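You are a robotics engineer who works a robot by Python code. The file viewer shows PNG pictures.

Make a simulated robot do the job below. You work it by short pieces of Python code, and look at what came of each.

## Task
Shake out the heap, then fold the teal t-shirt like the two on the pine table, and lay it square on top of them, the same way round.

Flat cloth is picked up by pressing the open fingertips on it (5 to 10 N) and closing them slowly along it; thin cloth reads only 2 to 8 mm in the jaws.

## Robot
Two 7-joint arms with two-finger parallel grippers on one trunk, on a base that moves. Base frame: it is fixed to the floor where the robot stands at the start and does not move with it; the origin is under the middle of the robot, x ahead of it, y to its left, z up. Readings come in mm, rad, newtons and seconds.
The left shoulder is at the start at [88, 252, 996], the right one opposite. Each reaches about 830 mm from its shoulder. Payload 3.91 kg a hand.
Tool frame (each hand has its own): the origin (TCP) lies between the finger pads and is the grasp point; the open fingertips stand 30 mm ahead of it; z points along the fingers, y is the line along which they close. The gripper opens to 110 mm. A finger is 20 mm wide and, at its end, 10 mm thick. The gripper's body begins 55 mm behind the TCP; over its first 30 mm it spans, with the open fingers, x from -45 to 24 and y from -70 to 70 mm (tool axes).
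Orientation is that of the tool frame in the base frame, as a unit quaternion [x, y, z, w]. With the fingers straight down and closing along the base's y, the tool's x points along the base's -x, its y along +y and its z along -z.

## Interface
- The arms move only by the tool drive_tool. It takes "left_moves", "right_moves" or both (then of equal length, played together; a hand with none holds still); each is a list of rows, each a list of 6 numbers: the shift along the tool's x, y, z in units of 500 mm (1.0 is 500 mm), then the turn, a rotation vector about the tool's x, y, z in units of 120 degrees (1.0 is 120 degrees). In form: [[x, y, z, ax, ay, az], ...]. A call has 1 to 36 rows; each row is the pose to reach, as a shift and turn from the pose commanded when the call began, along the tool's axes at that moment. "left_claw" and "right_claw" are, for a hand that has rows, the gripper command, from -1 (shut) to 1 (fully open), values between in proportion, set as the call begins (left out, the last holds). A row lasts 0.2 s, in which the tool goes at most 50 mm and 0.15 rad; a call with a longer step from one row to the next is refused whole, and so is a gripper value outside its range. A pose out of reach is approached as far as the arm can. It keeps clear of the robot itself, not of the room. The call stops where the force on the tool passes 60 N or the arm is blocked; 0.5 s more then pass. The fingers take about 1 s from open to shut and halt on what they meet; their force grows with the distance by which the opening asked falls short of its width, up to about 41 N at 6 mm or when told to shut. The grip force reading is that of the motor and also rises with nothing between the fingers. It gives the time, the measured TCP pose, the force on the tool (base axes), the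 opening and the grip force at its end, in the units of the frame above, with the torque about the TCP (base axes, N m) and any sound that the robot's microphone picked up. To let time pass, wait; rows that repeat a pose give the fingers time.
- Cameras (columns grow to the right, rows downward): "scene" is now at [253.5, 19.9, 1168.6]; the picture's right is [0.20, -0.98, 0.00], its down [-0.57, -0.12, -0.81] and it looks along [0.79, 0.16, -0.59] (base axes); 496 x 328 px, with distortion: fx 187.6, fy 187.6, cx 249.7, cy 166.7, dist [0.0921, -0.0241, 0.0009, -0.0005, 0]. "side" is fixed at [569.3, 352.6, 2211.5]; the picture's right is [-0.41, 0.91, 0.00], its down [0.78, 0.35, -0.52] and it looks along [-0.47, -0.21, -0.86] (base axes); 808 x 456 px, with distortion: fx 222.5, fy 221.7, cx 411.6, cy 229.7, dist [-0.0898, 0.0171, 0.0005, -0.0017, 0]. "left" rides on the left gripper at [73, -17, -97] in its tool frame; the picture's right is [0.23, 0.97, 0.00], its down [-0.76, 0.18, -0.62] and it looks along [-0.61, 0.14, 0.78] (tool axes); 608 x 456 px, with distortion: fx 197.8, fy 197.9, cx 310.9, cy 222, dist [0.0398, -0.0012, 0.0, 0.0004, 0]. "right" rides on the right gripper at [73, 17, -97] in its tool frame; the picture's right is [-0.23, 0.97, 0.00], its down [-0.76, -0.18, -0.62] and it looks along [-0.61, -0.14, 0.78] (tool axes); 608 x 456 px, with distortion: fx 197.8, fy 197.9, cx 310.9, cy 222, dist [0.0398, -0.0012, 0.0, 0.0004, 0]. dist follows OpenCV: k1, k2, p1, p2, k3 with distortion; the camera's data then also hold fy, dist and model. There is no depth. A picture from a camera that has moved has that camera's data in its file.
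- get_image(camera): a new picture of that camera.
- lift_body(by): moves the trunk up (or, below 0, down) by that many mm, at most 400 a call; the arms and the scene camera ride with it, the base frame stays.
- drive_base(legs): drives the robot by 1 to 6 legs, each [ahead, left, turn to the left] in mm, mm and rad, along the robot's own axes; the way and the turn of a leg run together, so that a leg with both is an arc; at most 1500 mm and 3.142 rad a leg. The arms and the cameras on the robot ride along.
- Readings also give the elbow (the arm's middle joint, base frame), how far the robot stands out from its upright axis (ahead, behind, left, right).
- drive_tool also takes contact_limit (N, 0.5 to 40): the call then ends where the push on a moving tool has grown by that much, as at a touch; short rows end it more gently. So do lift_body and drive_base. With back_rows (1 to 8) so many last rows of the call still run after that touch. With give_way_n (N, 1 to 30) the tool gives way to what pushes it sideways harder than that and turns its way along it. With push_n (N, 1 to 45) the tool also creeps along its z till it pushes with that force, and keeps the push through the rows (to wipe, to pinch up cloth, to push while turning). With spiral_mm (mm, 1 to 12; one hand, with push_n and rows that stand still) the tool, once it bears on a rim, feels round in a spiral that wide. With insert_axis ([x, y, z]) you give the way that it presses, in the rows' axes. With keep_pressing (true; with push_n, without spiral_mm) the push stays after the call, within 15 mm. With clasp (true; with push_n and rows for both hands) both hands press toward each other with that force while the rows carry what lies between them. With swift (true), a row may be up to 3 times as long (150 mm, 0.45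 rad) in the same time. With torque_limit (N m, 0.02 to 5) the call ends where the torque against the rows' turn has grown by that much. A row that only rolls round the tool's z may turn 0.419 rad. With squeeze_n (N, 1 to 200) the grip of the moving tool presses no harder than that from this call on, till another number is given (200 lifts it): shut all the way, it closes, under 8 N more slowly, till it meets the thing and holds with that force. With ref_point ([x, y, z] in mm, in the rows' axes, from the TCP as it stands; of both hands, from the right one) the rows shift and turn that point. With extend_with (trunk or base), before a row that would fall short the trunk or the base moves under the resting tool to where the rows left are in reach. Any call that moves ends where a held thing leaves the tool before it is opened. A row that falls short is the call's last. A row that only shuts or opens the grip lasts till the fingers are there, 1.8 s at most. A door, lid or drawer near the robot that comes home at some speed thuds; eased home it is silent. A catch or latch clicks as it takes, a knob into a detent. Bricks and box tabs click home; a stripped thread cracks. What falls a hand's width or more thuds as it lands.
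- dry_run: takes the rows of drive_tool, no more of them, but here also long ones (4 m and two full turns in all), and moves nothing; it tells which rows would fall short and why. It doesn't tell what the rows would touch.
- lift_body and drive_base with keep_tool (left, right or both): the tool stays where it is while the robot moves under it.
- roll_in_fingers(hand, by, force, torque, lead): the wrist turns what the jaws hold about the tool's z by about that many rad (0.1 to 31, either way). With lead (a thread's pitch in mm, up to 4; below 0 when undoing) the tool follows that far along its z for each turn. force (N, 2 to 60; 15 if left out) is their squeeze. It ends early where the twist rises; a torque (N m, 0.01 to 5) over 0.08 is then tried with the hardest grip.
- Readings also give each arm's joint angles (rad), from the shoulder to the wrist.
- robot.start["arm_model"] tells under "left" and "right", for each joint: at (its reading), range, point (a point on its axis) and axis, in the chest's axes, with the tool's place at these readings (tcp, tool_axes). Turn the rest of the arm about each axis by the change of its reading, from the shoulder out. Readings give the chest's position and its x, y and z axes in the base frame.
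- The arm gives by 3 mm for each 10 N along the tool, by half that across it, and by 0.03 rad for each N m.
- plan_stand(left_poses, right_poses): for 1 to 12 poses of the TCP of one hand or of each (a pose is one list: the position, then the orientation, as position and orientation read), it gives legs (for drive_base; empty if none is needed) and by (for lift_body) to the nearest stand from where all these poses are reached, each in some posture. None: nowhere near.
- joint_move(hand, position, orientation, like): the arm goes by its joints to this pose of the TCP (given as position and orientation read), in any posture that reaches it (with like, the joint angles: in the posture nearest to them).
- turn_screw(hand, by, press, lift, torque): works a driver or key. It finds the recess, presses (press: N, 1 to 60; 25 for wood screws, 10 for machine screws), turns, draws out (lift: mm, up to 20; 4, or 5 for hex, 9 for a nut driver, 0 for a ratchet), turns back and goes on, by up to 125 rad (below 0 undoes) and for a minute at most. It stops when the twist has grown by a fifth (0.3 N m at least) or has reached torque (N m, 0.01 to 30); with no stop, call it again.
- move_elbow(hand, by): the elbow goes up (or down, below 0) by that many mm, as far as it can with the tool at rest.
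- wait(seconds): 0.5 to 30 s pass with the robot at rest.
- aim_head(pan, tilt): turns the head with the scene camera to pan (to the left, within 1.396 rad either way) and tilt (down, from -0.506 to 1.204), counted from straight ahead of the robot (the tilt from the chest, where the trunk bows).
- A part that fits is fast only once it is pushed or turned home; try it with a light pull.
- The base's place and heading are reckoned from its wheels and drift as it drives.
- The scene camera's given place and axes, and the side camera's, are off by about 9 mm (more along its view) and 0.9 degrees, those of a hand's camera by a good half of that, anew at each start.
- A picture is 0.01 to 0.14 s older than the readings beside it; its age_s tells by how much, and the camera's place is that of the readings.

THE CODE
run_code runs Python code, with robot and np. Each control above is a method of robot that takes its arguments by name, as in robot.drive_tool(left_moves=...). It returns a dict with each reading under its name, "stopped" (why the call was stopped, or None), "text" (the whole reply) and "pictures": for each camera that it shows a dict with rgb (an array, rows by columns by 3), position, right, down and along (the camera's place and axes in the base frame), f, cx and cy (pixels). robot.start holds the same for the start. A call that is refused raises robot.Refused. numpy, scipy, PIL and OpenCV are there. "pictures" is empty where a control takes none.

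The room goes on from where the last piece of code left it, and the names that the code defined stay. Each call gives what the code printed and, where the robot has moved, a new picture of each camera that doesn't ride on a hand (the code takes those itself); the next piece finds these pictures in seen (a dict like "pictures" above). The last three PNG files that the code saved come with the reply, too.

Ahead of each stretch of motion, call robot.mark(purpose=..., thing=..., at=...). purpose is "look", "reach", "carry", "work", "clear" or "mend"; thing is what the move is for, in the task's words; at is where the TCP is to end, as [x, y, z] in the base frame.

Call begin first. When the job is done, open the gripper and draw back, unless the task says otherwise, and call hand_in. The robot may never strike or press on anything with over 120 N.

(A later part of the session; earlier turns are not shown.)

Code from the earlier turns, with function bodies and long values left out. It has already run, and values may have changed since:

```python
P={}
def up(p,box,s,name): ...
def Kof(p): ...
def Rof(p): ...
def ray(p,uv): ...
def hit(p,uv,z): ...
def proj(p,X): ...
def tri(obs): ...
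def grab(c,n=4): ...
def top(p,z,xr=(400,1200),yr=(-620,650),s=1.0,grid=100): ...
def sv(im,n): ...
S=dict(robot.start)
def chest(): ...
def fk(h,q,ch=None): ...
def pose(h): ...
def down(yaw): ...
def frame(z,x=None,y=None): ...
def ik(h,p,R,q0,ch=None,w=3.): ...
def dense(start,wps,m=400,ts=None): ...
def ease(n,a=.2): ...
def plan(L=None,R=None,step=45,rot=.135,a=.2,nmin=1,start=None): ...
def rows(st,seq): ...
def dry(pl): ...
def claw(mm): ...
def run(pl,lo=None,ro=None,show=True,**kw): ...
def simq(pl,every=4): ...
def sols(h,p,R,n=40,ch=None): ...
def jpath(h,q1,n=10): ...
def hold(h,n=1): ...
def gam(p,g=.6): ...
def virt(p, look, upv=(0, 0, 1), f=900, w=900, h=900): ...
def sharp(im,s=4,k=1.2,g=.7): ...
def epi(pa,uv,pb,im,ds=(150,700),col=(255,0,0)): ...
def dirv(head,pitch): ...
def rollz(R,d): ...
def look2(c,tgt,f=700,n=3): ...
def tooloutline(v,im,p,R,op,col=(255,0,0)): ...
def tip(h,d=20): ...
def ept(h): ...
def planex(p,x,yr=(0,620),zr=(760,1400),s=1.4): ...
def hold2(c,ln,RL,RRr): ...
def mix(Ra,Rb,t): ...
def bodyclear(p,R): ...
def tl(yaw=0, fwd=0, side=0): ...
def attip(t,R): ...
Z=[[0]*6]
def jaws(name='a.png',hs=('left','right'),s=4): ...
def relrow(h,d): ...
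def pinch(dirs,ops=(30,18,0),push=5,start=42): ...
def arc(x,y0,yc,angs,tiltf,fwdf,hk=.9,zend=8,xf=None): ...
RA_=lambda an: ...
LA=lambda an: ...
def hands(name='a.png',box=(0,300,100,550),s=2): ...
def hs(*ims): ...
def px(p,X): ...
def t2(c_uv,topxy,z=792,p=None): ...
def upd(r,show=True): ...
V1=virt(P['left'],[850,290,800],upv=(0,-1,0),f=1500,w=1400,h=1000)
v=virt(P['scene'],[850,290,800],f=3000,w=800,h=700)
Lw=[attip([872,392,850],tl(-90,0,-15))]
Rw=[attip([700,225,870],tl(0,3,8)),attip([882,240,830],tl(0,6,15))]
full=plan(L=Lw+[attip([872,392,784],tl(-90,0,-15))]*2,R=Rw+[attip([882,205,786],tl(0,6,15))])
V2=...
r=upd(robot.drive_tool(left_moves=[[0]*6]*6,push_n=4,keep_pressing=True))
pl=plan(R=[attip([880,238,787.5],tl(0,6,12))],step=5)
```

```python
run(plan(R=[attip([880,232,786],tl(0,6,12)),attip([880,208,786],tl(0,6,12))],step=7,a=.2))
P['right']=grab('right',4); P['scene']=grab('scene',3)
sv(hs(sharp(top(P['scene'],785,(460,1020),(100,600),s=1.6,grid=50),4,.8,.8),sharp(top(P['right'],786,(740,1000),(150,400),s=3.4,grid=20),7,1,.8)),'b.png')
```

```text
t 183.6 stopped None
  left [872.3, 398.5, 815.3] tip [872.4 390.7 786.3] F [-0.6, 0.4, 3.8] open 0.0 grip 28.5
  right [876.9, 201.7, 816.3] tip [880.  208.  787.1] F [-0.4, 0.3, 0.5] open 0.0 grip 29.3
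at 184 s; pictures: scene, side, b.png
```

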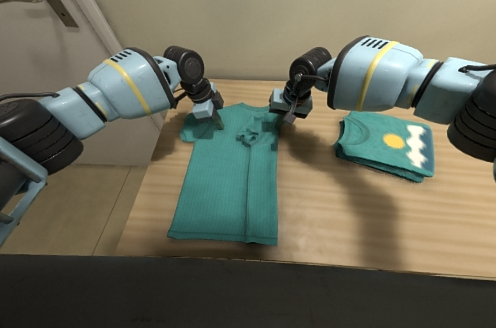

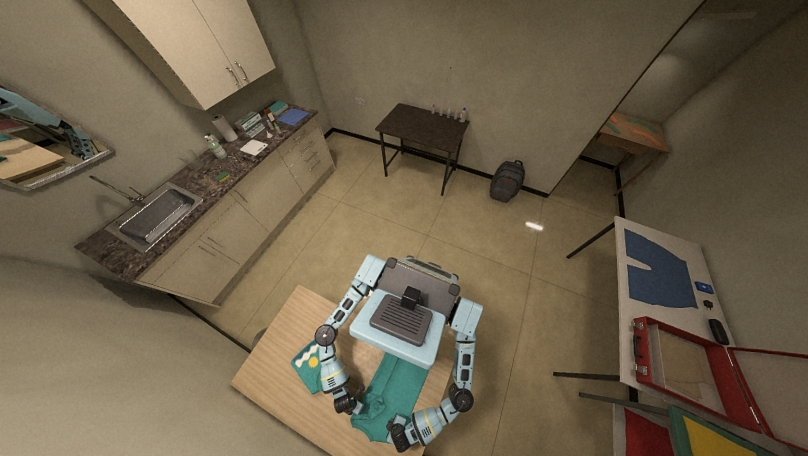

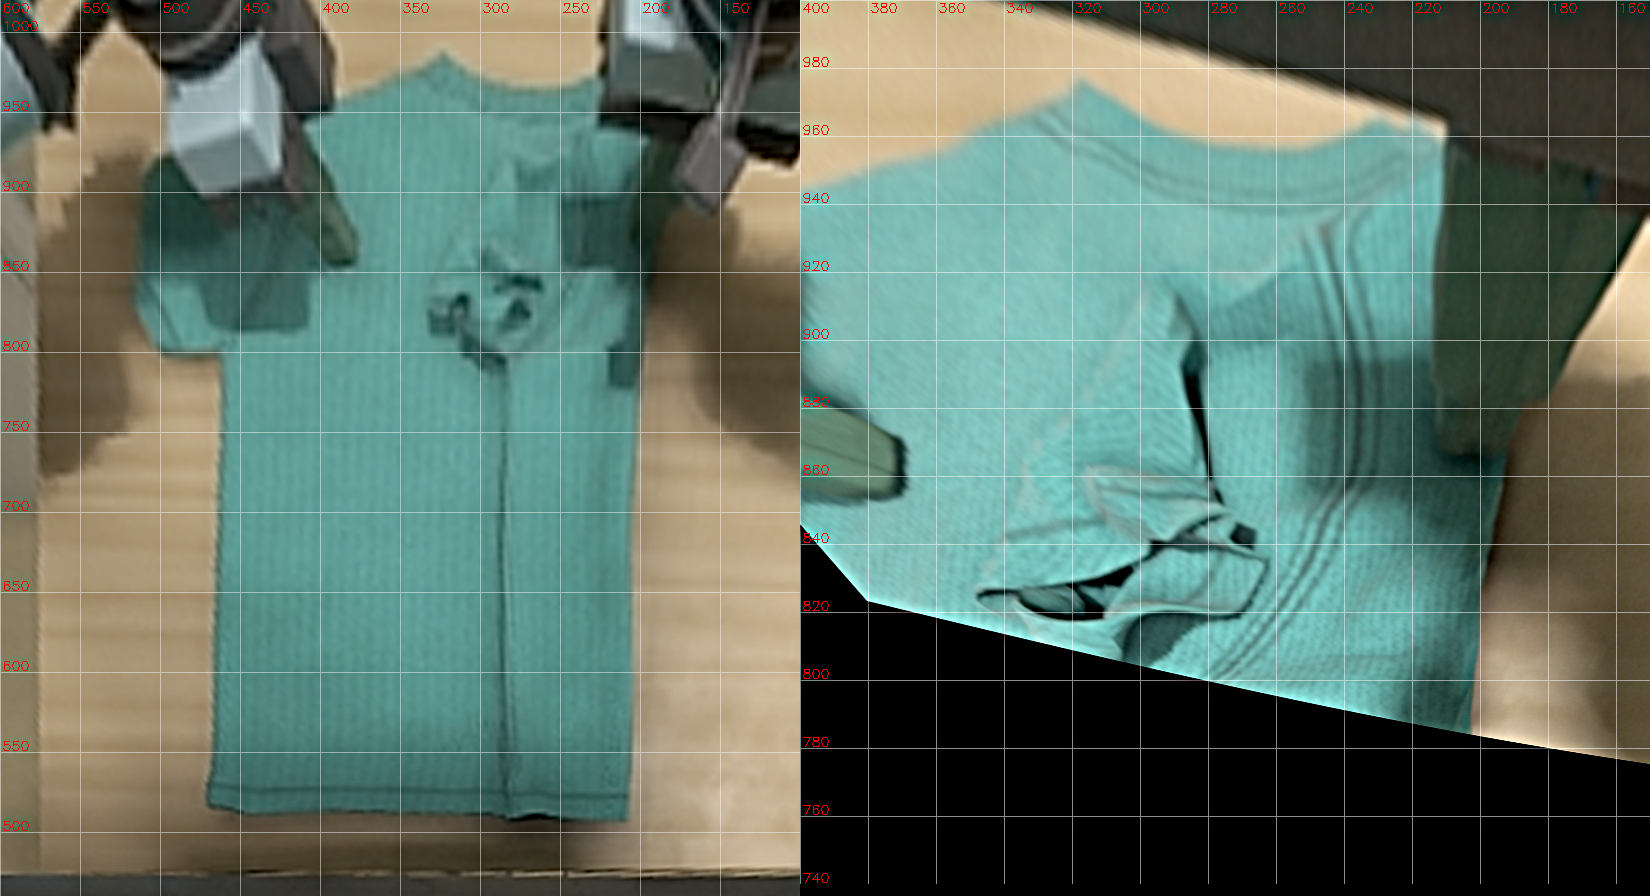

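```python
Rs=tl(-75,8,25)
Lw=[attip([872,394,812],tl(-90,0,-15)),attip([860,470,860],tl(-50,3,-10)),attip([855,520,862],tl(0,3,-8))]
Rw=[attip([878,208,812],tl(0,6,12)),attip([850,215,830],tl(-45,8,20)),attip([834,232,797],Rs)]
pl=plan(L=Lw,R=Rw,step=25); sw=[attip([840,255,793],Rs),attip([862,325,794],Rs),attip([870,350,802],Rs),attip([872,358,830],Rs)]
r=dry(plan(R=Rw+sw)); r2=dry(pl); print(bodyclear(*sw[0]))
if 'every row' in r['text'] and 'every row' in r2['text']:
    run(pl,ro=22,lo=42,show=False)
    P['right']=grab('right',4); a=sharp(top(P['right'],790,(740,1000),(170,420),s=3.4,grid=20),7,1,.8)
    run(plan(R=sw,step=14,a=.15))
    run(plan(R=[attip([830,330,875],tl(-60,5,10))],step=25),show=False)
    P['right']=grab('right',4); P['scene']=grab('scene',3)
    sv(hs(a,sharp(top(P['right'],790,(740,1000),(170,420),s=3.4,grid=20),7,1,.8)),'b.png')
    sv(sharp(top(P['scene'],785,(460,1020),(100,600),s=1.6,grid=50),4,.8,.8),'a.png')
```

```text
dry: 18 every row is in reach
dry: 17 every row is in reach
(836.0, 787.0)
t 190.6 stopped None
  left [854.1, 524.5, 888.7] tip [855.5 520.2 859. ] F [0.1, -0.1, 0.0] open 41.8 grip 0.2
  right [868.0, 345.4, 857.3] tip [871.8 358.  830.3] F [-0.6, -0.5, 1.4] open 22.0 grip 0.1
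at 192 s; pictures: scene, side, b.png, a.png
```

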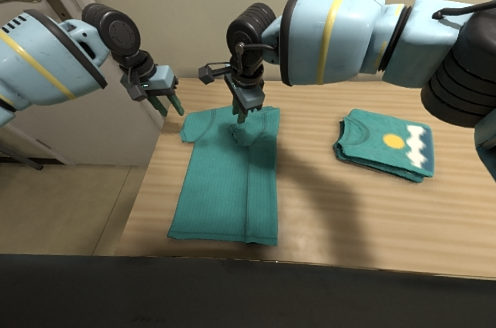

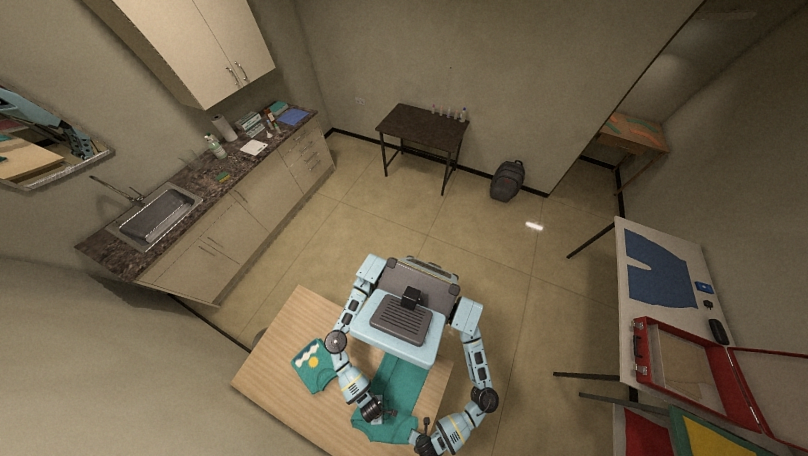

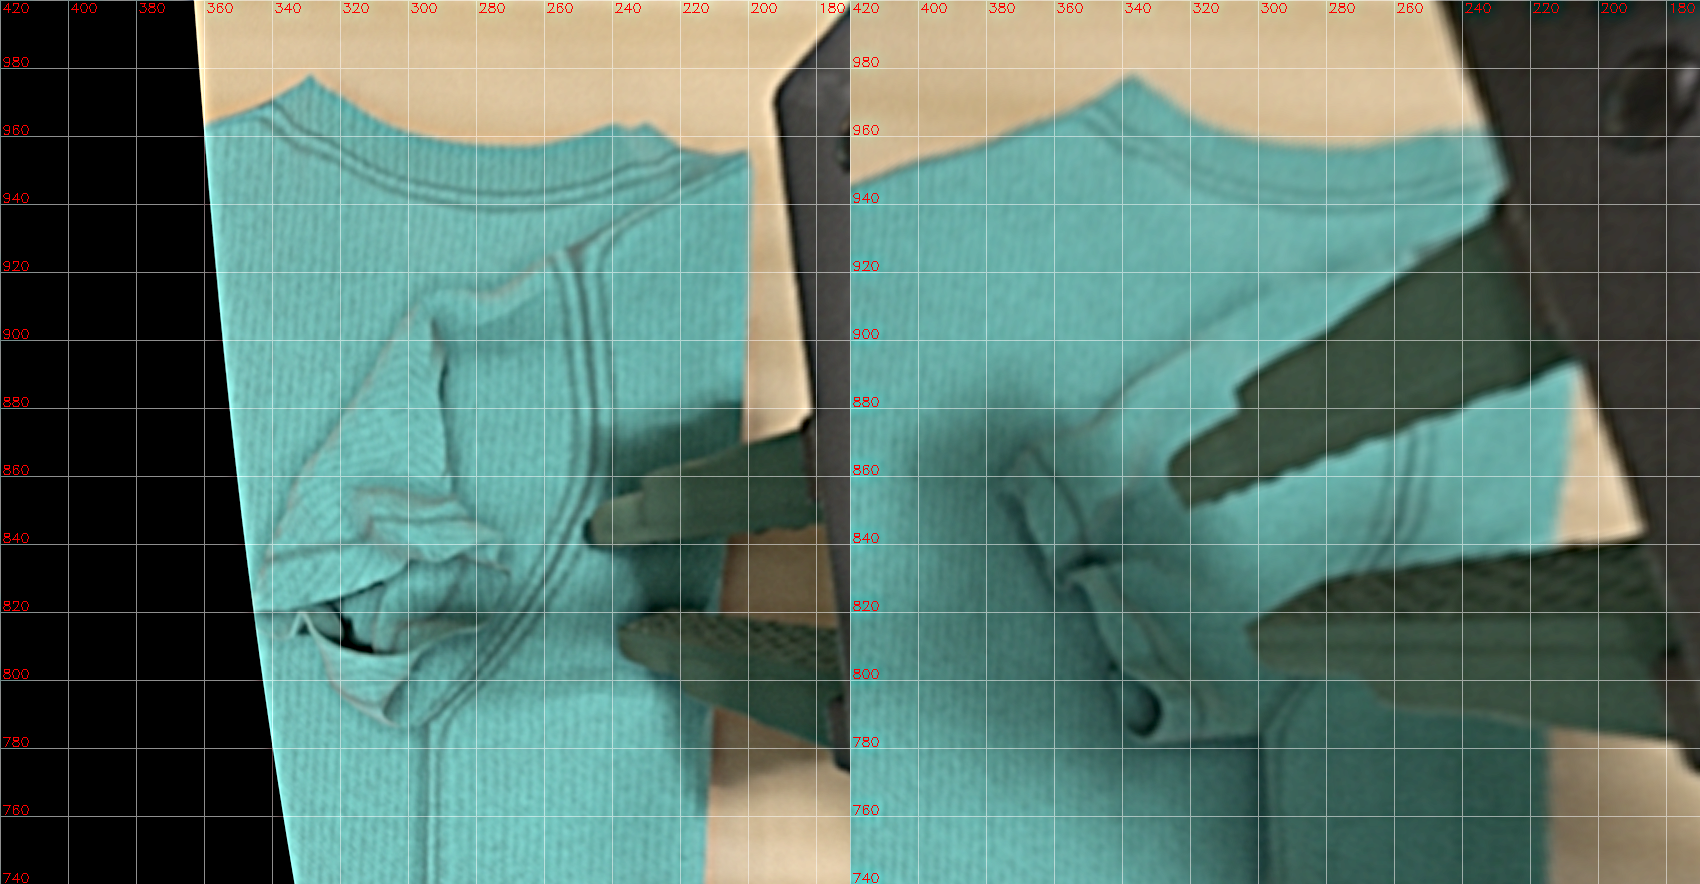

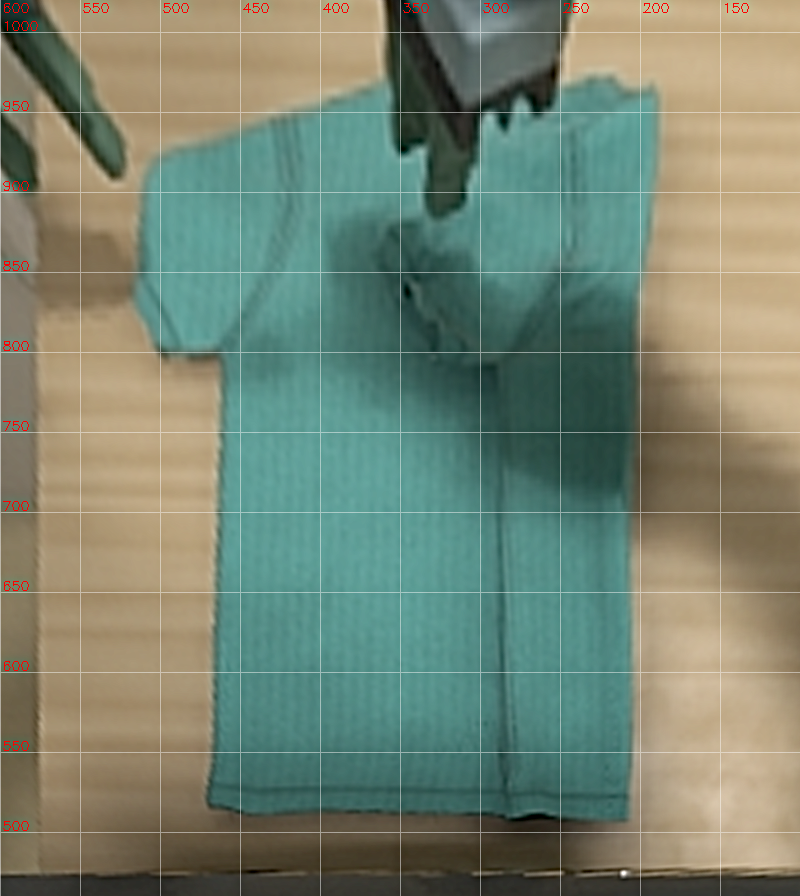

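```python
P['left']=grab('left',5)
V1=virt(P['left'],[850,495,785],upv=(1,0,0),f=1200,w=900,h=900)
sv(hs(sharp(V1['rgb'],6,1.0,1.0),sharp(top(P['left'],786,(740,1000),(380,600),s=3.45,grid=20),4,.6,1)),'a.png')
V2=virt(P['left'],[850,340,790],f=1500,w=1000,h=500); sv(sharp(V2['rgb'],6,.8),'c.png')
```

```text
at 192 s; pictures: a.png, c.png
```

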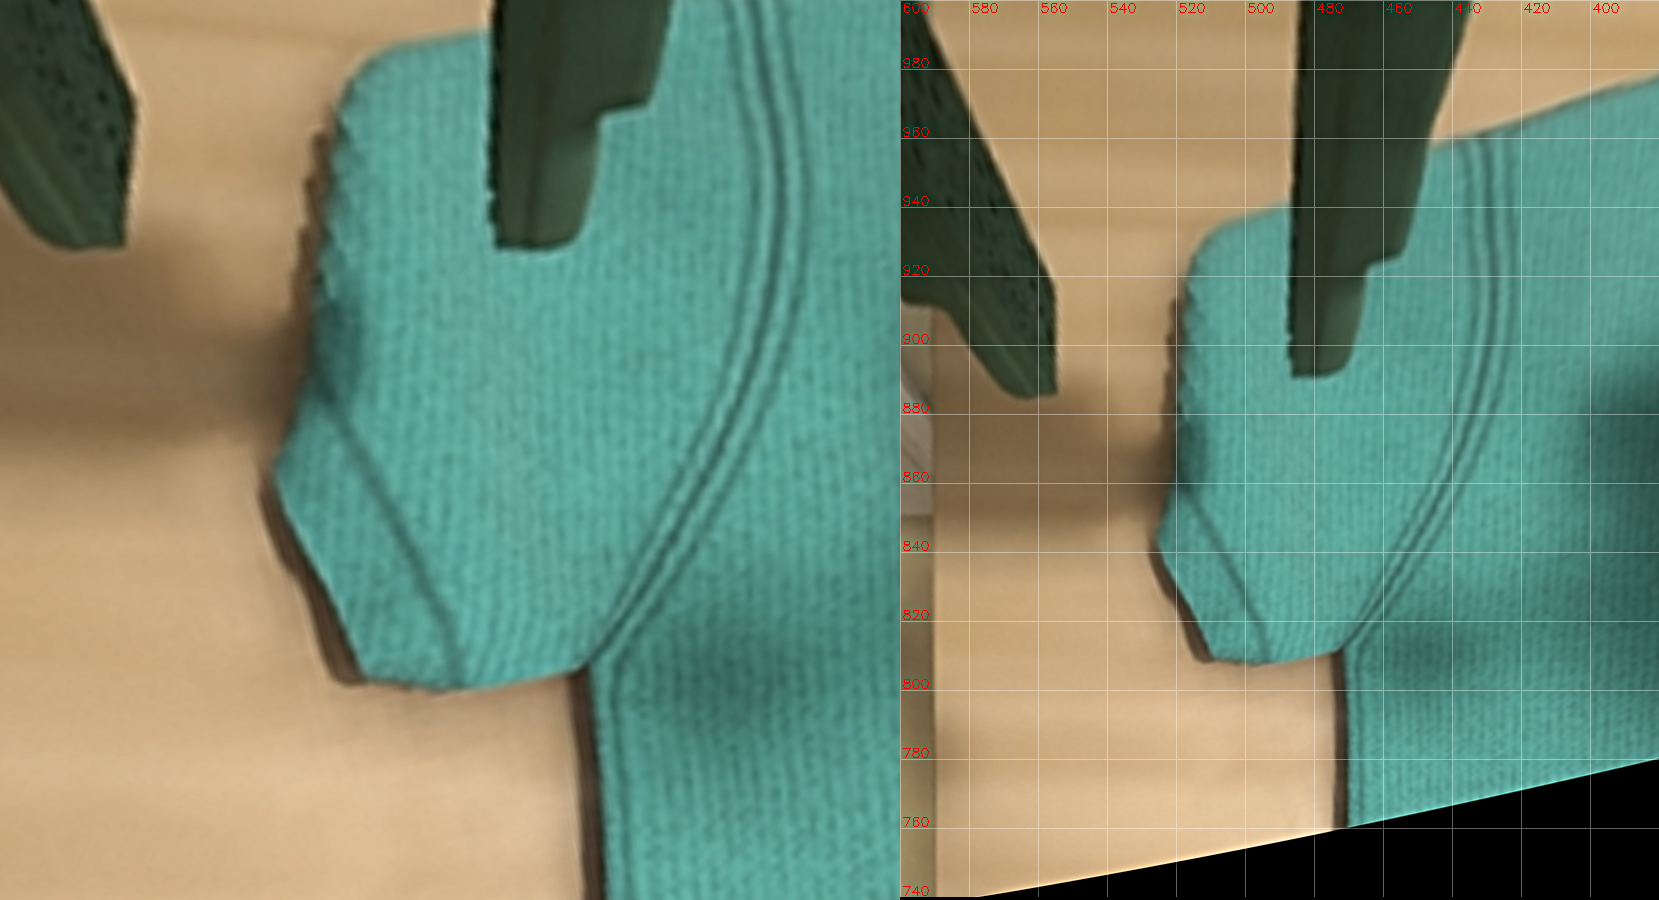

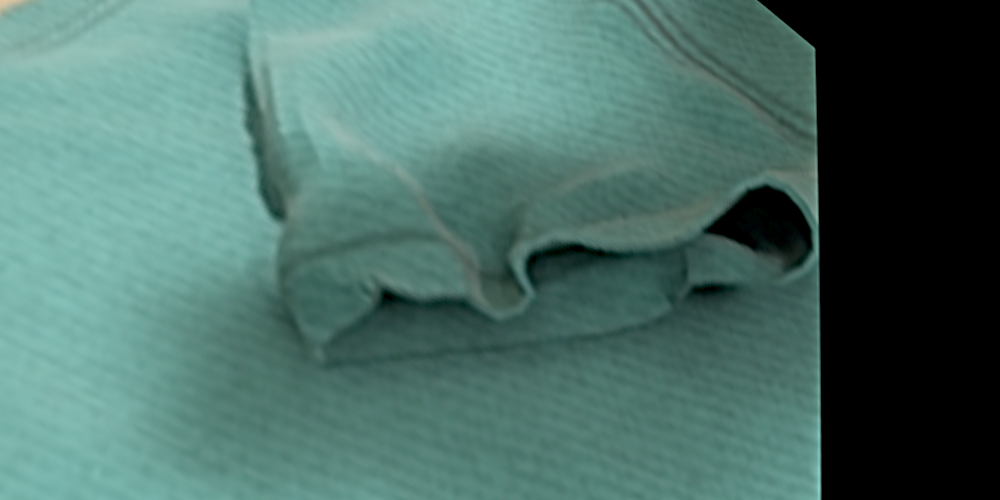

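```python
def leftfold(dy=0,dx=0):
    LA=lambda an: [(p-[dx,dy,0],R) for p,R in arc(868,496,386,an,lambda t:-5+20*t,lambda t:18*t,zend=20)]
    RA=lambda an: [(p-[dx,dy,0],R) for p,R in arc(533,447,398,an,lambda t:-3+33*t,lambda t:0,zend=11)]
    return LA,RA
for dy in(35,50,65):
    LA,RA=leftfold(dy)
    Lw=[attip([868,516-dy,830],tl(0,0,-5)),attip([868,516-dy,782],tl(0,0,-5))]+LA(range(0,181,30))
    Rw=[attip([540,455-dy,835],tl(0,0,-3)),attip([533,466-dy,779],tl(0,0,-3))]+RA(range(0,181,30))
    dry(plan(L=Lw,R=Rw))
```

```text
dry: 24 every row is in reach
dry: 24 every row is in reach
dry: 24 every row is in reach
at 192 s; pictures: scene, side
```

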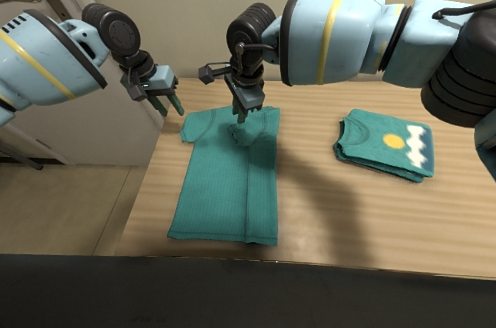

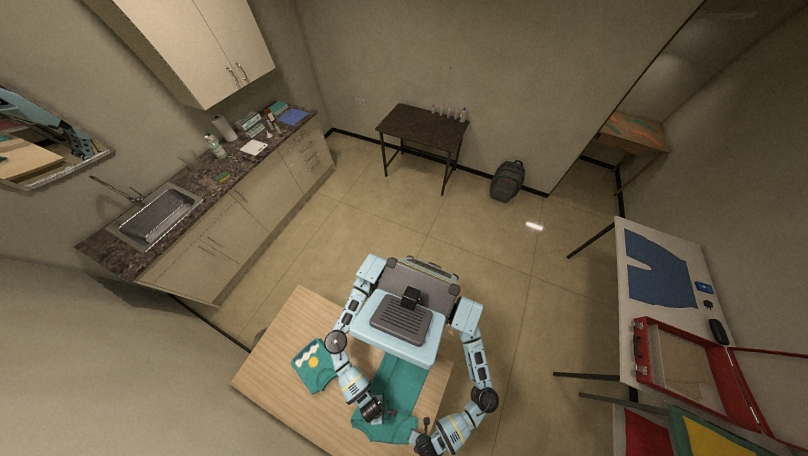

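```python
for dx,dy in((25,40),(45,40),(45,60)):
    LA,RA=leftfold(dy,dx)
    Lw=[attip([868-dx,516-dy,830],tl(0,0,-5)),attip([868-dx,516-dy,782],tl(0,0,-5))]+LA(range(0,181,30))
    Rw=[attip([545-dx,445-dy,835],tl(0,0,-3)),attip([533-dx,466-dy,779],tl(0,0,-3))]+RA(range(0,181,30))
    dry(plan(L=Lw,R=Rw))
```

```text
dry: 24 every row is in reach
dry: 26 every row is in reach
dry: 26 every row is in reach
at 192 s; pictures: scene, side
```

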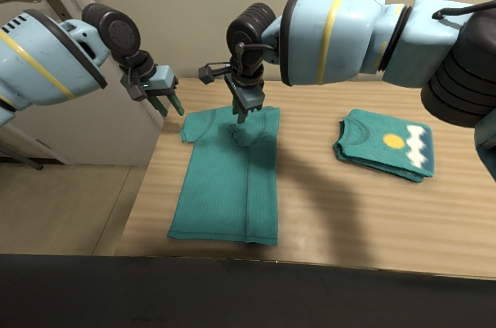

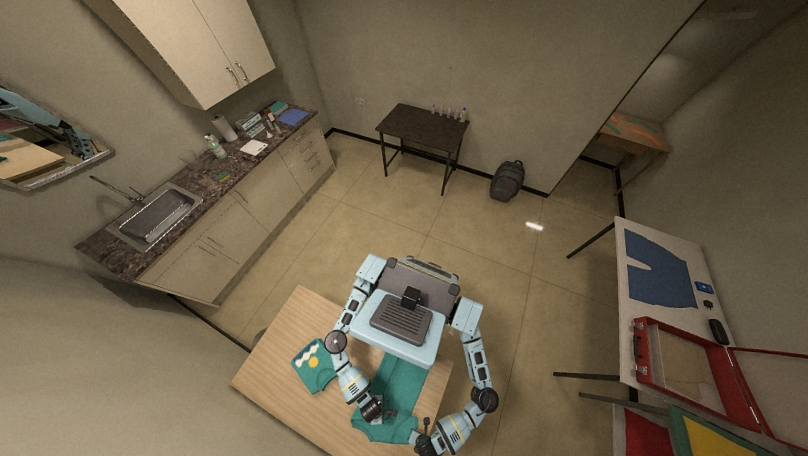

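```python
robot.mark(purpose='reach',thing='left sleeve and hem corner of the teal t-shirt',at=[868,516,850])
r=upd(robot.drive_base(legs=[[45,37,0]])); print(S['robot x, y, heading'],S['chest position'])
Lw=[attip([880,535,855],tl(0,2,-6)),attip([866,518,835],tl(0,0,-5))]
Rw=[attip([680,380,870],tl(-20,0,0)),attip([538,462,832],tl(0,0,-3))]
pl=plan(L=Lw,R=Rw); r=dry(pl)
if 'every row' in r['text']:
    run(pl,lo=42,ro=42); P['left']=grab('left',3); P['right']=grab('right',5)
    sv(hs(sharp(top(P['left'],784,(740,1000),(360,600),s=3.3,grid=20),4,.6,1),sharp(top(P['right'],781,(460,720),(300,540),s=3.3,grid=20),6,.9,.7)),'a.png')
```

```text
t 193.5 stopped None
  left [897.7, 562.4, 888.9] tip [899.1 558.1 859.2] F [0.4, -0.3, 0.0] open 41.8 grip 0.0
  right [871.4, 362.8, 904.1] tip [874.  368.1 874.7] F [0.0, 0.0, 0.5] open 22.0 grip 0.0
[295.2, 305.1, 0.006] [341.4, 302.4, 1131.3]
dry: 12 right hand would fall short: row 12 (row 12: the arm would meet the robot's body; short by 10.0 mm and 0.017 rad; the last pose is in reach with the trunk moved by 50.0 mm; with extend_with the robot looks for a place from which the rows are in reach)
at 193 s; pictures: scene, side
```

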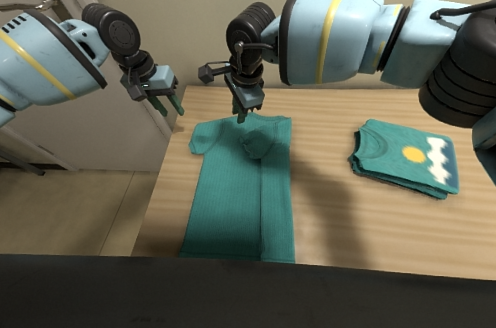

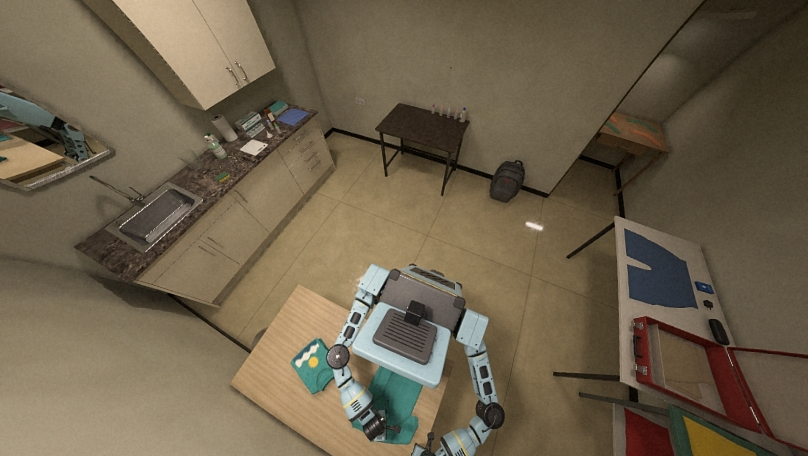

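```python
Lw=[attip([880,535,855],tl(0,2,-6)),attip([866,518,835],tl(0,0,-5))]
Rw=[attip([680,380,860],tl(-20,-2,0)),attip([542,456,820],tl(0,-5,-3))]
LA=lambda an: arc(868,496,386,an,lambda t:-5+22*t,lambda t:14*t,zend=20)
RA=lambda an: arc(533,447,398,an,lambda t:-3+33*t,lambda t:-5,zend=11)
r1=dry(plan(L=Lw+[attip([868,516,782],tl(0,0,-5))]+LA(range(0,181,30)),R=Rw+[attip([533,466,779],tl(0,-5,-3))]+RA(range(0,181,30))))
pl=plan(L=Lw,R=Rw); r=dry(pl)
if 'every row' in r['text'] and 'every row' in r1['text']:
    run(pl,lo=42,ro=42); P['left']=grab('left',3); P['right']=grab('right',5)
    sv(hs(sharp(top(P['left'],784,(740,1000),(360,600),s=3.3,grid=20),4,.6,1),sharp(top(P['right'],781,(460,720),(300,540),s=3.3,grid=20),6,.9,.7)),'a.png')
```

```text
dry: 27 every row is in reach
dry: 12 every row is in reach
t 197.0 stopped None
  left [867.0, 521.2, 864.8] tip [867.1 518.5 834.9] F [0.2, -0.1, -0.1] open 41.8 grip 0.0
  right [544.6, 458.2, 850.3] tip [542.1 456.6 820.4] F [-0.1, 0.6, -0.2] open 42.0 grip 0.0
at 197 s; pictures: scene, side, a.png
```

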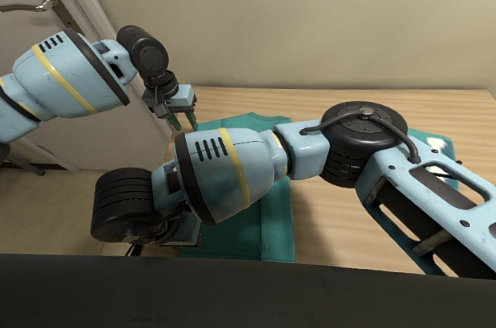

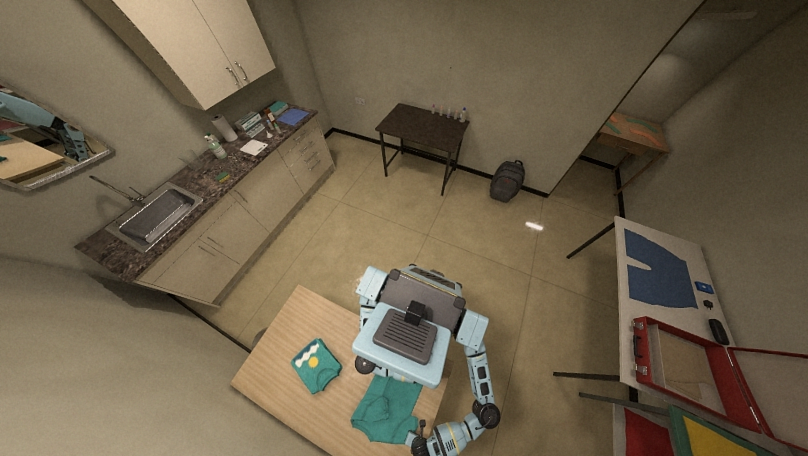

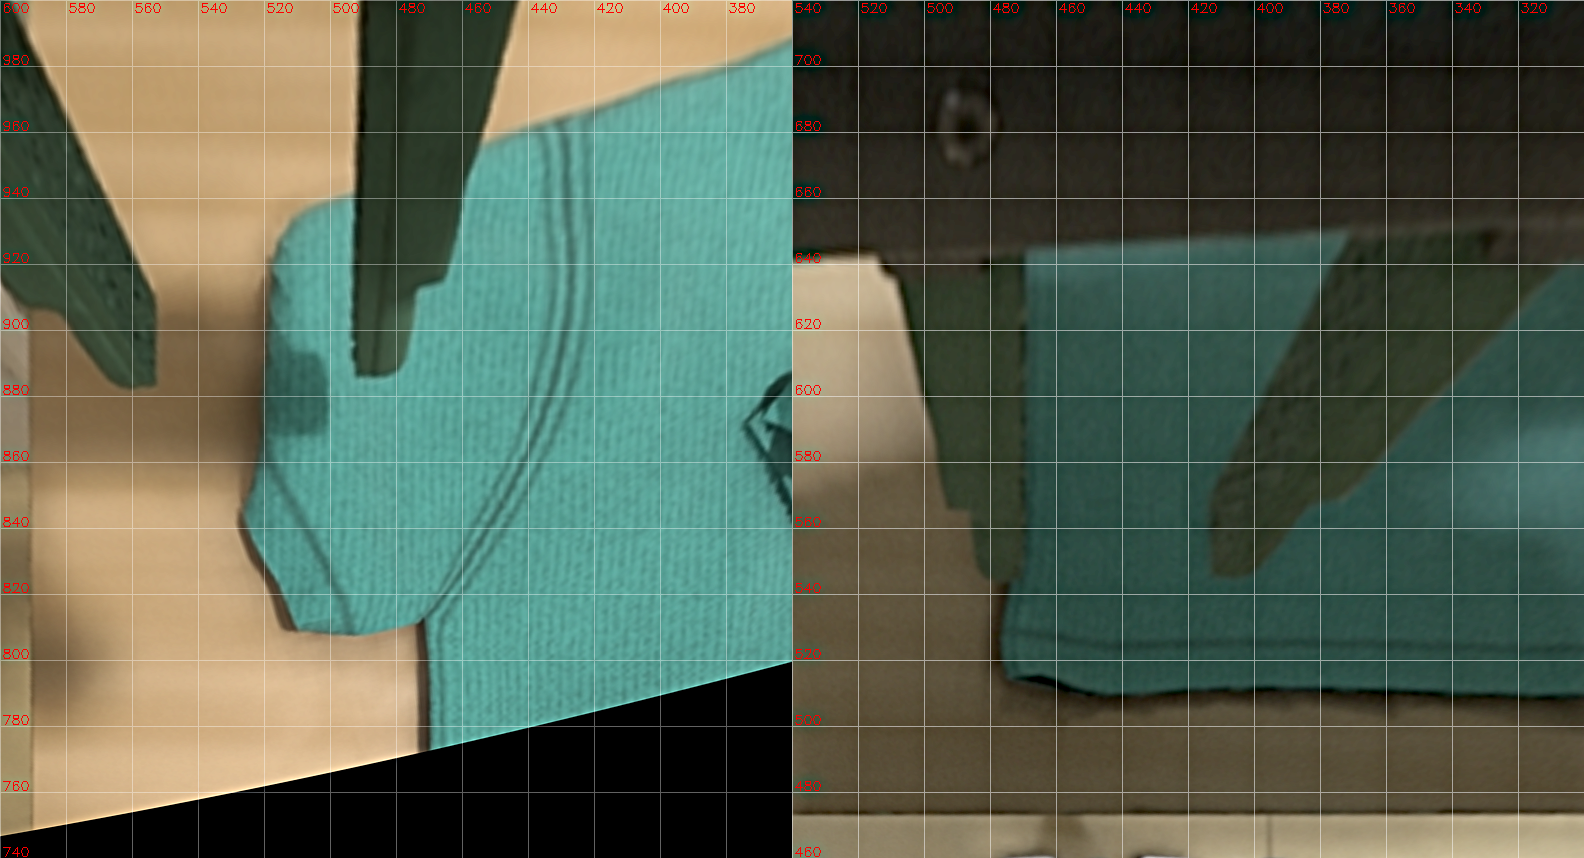

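```python
run(plan(L=[attip([866,515,792],tl(0,0,-5))],R=[attip([533,468,800],tl(0,-5,-3)),attip([533,469,788],tl(0,-5,-3))],step=16,a=.4),show=False)
r=upd(robot.drive_tool(left_moves=Z*7,right_moves=Z*7,push_n=6))
robot.mark(purpose='work',thing='pinch the left sleeve and hem corner of the teal t-shirt',at=(pose('left')[0]+[0,-18,0]).tolist())
pinch({'left':(0,-1,0),'right':(0,-1,0)})
jaws()
```

```text
t 200.5 stopped None
  left [865.1, 516.7, 814.1] tip [865.1 514.2 784.2] F [-1.1, 0.7, 6.3] open 41.7 grip 0.1
  right [535.3, 470.2, 812.5] tip [532.6 468.8 782.7] F [0.9, -0.1, 5.5] open 41.9 grip 0.1
t 203.3 stopped None
  left [865.6, 497.7, 814.3] tip [865.5 495.1 784.4] F [-1.0, -0.1, 6.0] open 3.4 grip 41.2
  right [534.5, 452.0, 812.7] tip [531.9 450.4 782.9] F [0.3, 1.9, 4.5] open 3.2 grip 32.7
at 203 s; pictures: scene, side, a.png
```

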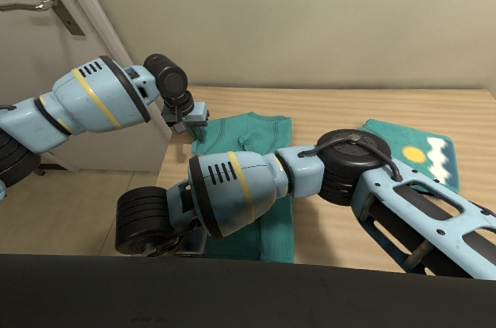

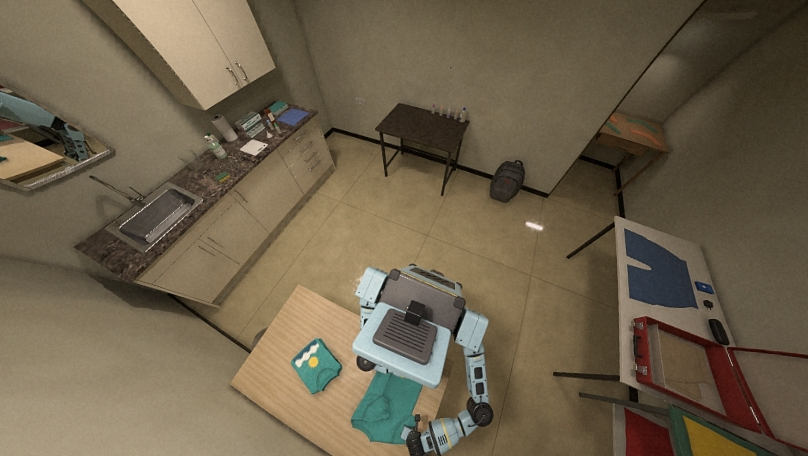

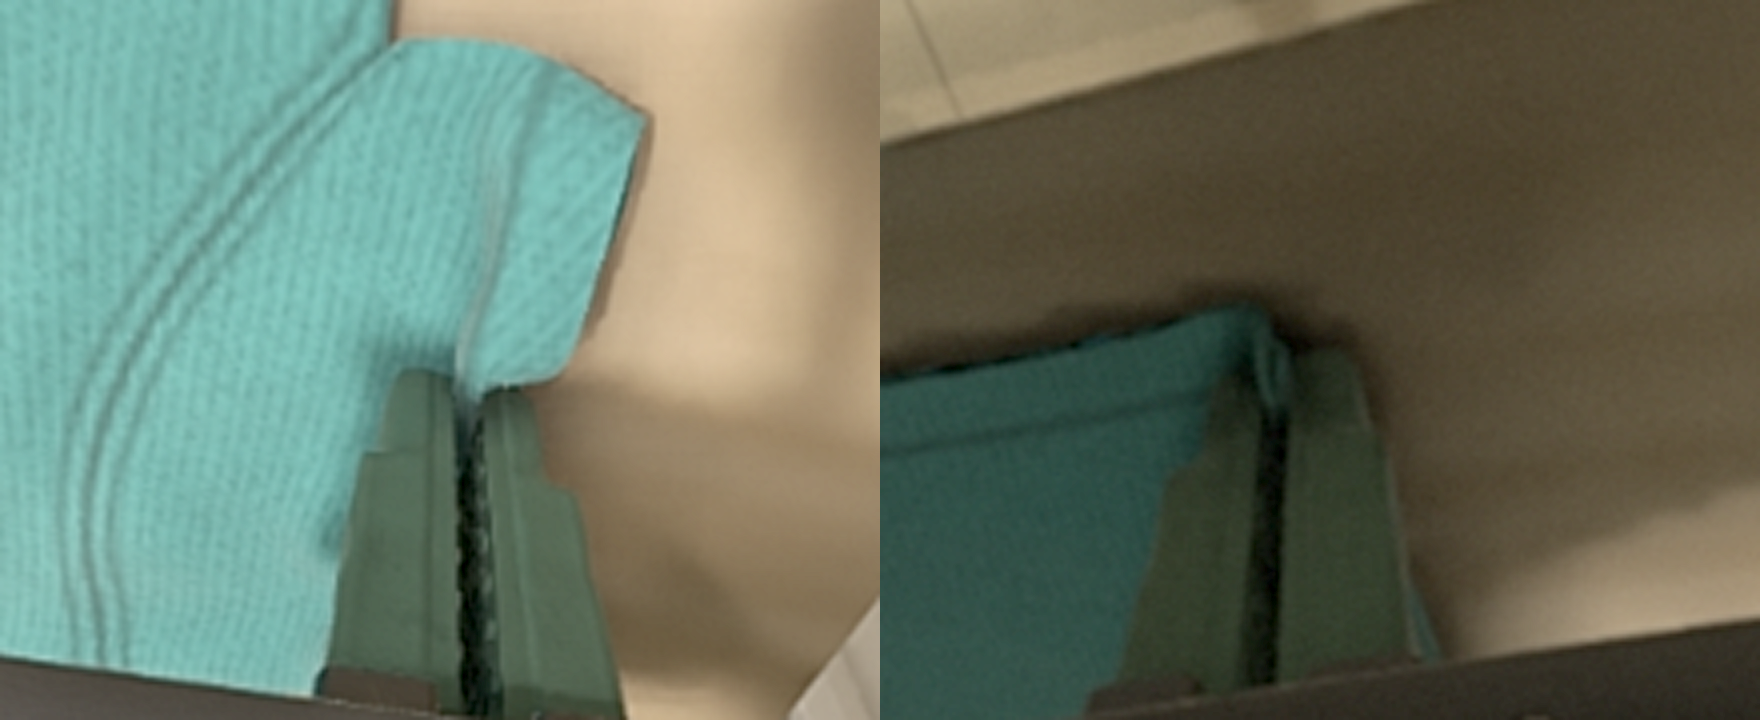

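```python
LA=lambda an: arc(866,494,387,an,lambda t:-5+25*t,lambda t:14*t,zend=20,xf=lambda t:-7*t)
RA=lambda an: arc(532,449,398,an,lambda t:-3+36*t,lambda t:-5,zend=10,xf=lambda t:-3*t)
an=[20,45,70,95,120,140,160,180]
pl=plan(L=LA(an),R=RA(an),step=20,a=.25); r=dry(pl); print(bodyclear(*pl['left'][-1]),bodyclear(*pl['right'][-1]))
if 'every row' in r['text']:
    robot.mark(purpose='work',thing='fold the left side of the teal t-shirt in',at=pl['left'][-1][0].tolist())
    run(pl); hands()
    sv(hs(sharp(top(P['left'],790,(700,1000),(170,450),s=2.8,grid=20),3,.5,.8),sharp(top(P['right'],785,(460,760),(170,450),s=2.8,grid=20),5,.7,.7)),'b.png')
```

```text
dry: 23 every row is in reach
(850.0, 796.0) (821.0, 785.0)
t 208.2 stopped None
  left [852.4, 269.9, 825.9] tip [859.2 280.1 798.5] F [-0.7, 0.0, 0.2] open 3.4 grip 41.0
  right [532.5, 330.2, 814.9] tip [530.1 346.5 789.8] F [-0.6, -0.5, 2.6] open 3.2 grip 32.8
at 208 s; pictures: scene, side, a.png, b.png
```

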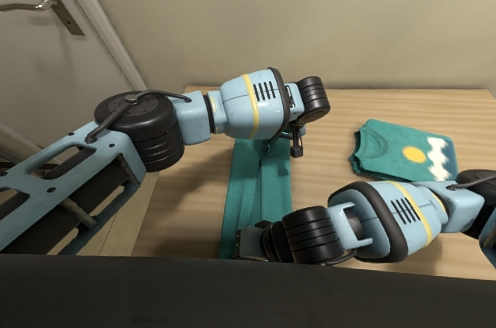

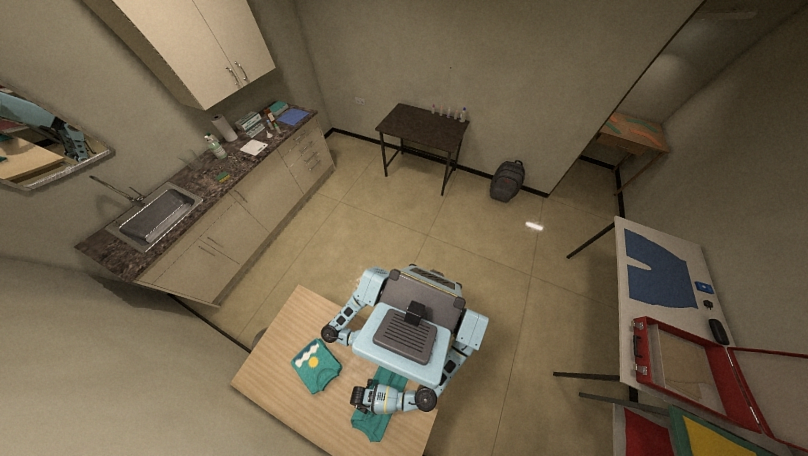

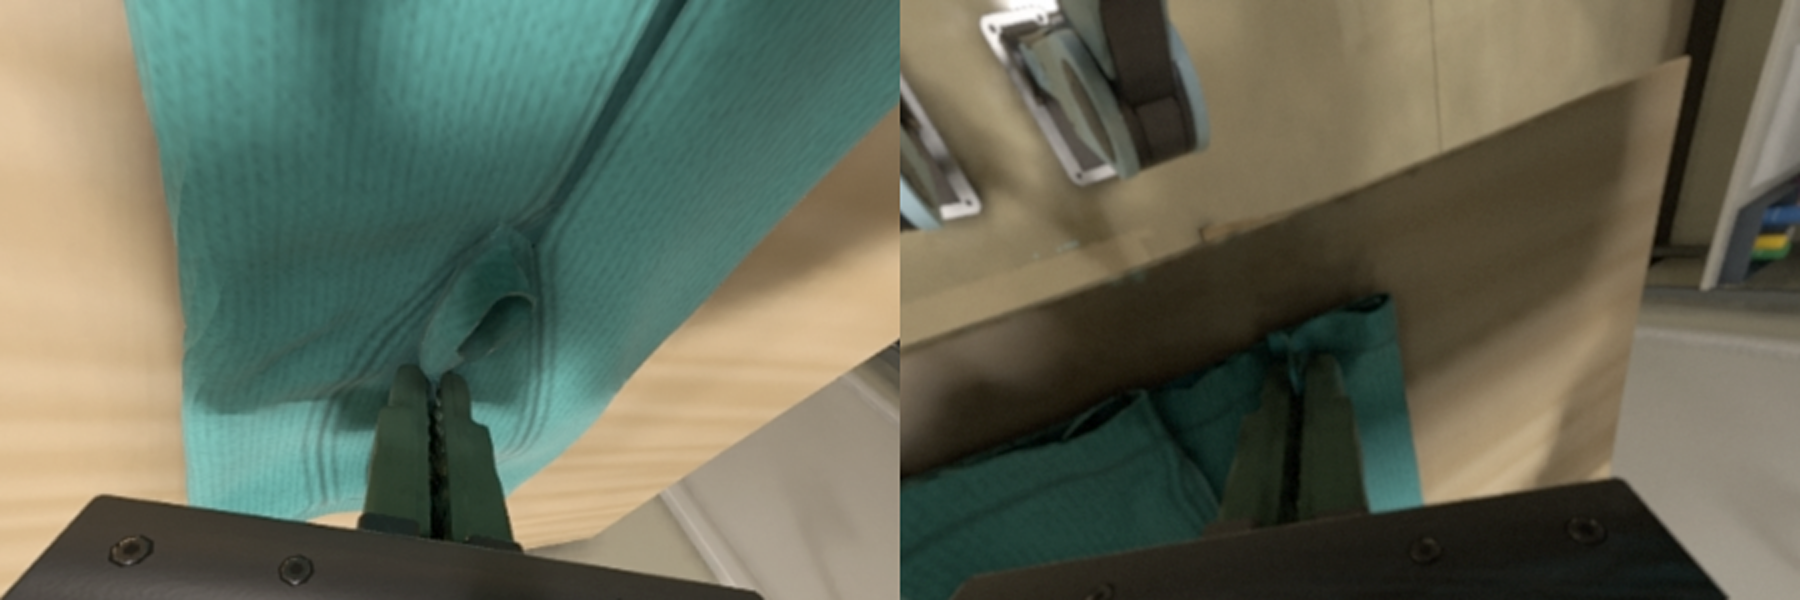

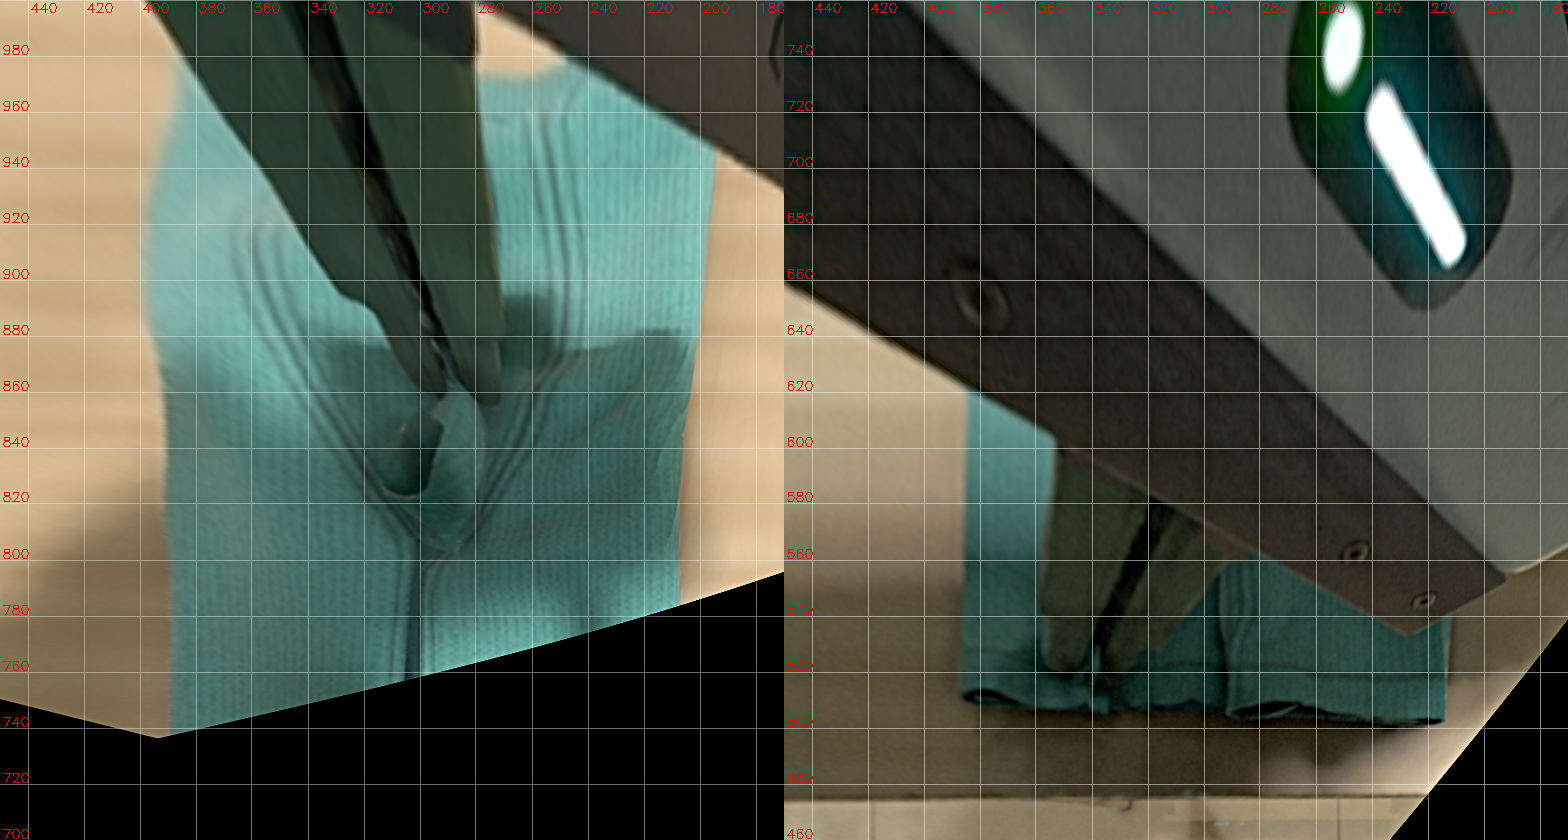

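```python
pR,RRc=pose('right'); run(plan(R=[(pR+[0,11,0],RRc)],step=6),show=False)
pL,RLc=pose('left'); pR,RRc=pose('right')
Lw=[(pL+[0,-1,5],RLc),(pL+[-4,-8,30],RLc),attip([845,330,865],tl(-35,6,0))]
Rw=[(pR+[0,-1,5],RRc),(pR+[2,-10,28],RRc),attip([610,270,860],tl(0,-3,15))]
pl=plan(L=Lw,R=Rw,step=26,a=.4); r=dry(pl)
pl={h:[s[0]]+s for h,s in pl.items()}
if 'every row' in r['text']:
    robot.mark(purpose='clear',thing='left side of the teal t-shirt',at=Lw[-1][0].tolist())
    run(pl,lo=18,ro=16); hands()
    P['scene']=grab('scene',3)
    sv(hs(sharp(top(P['left'],792,(700,1000),(170,450),s=2.8,grid=20),3,.5,.8),sharp(top(P['right'],785,(460,760),(170,450),s=2.8,grid=20),5,.7,.7)),'b.png')
```

```text
dry: 11 every row is in reach
t 211.9 stopped None
  left [841.9, 329.8, 895.2] tip [845.1 329.9 865.4] F [0.5, 0.0, 0.1] open 18.4 grip 0.0
  right [610.6, 261.3, 888.4] tip [609.2 269.2 859.5] F [-0.4, -0.1, 0.6] open 16.2 grip 0.2
at 212 s; pictures: scene, side, a.png, b.png
```

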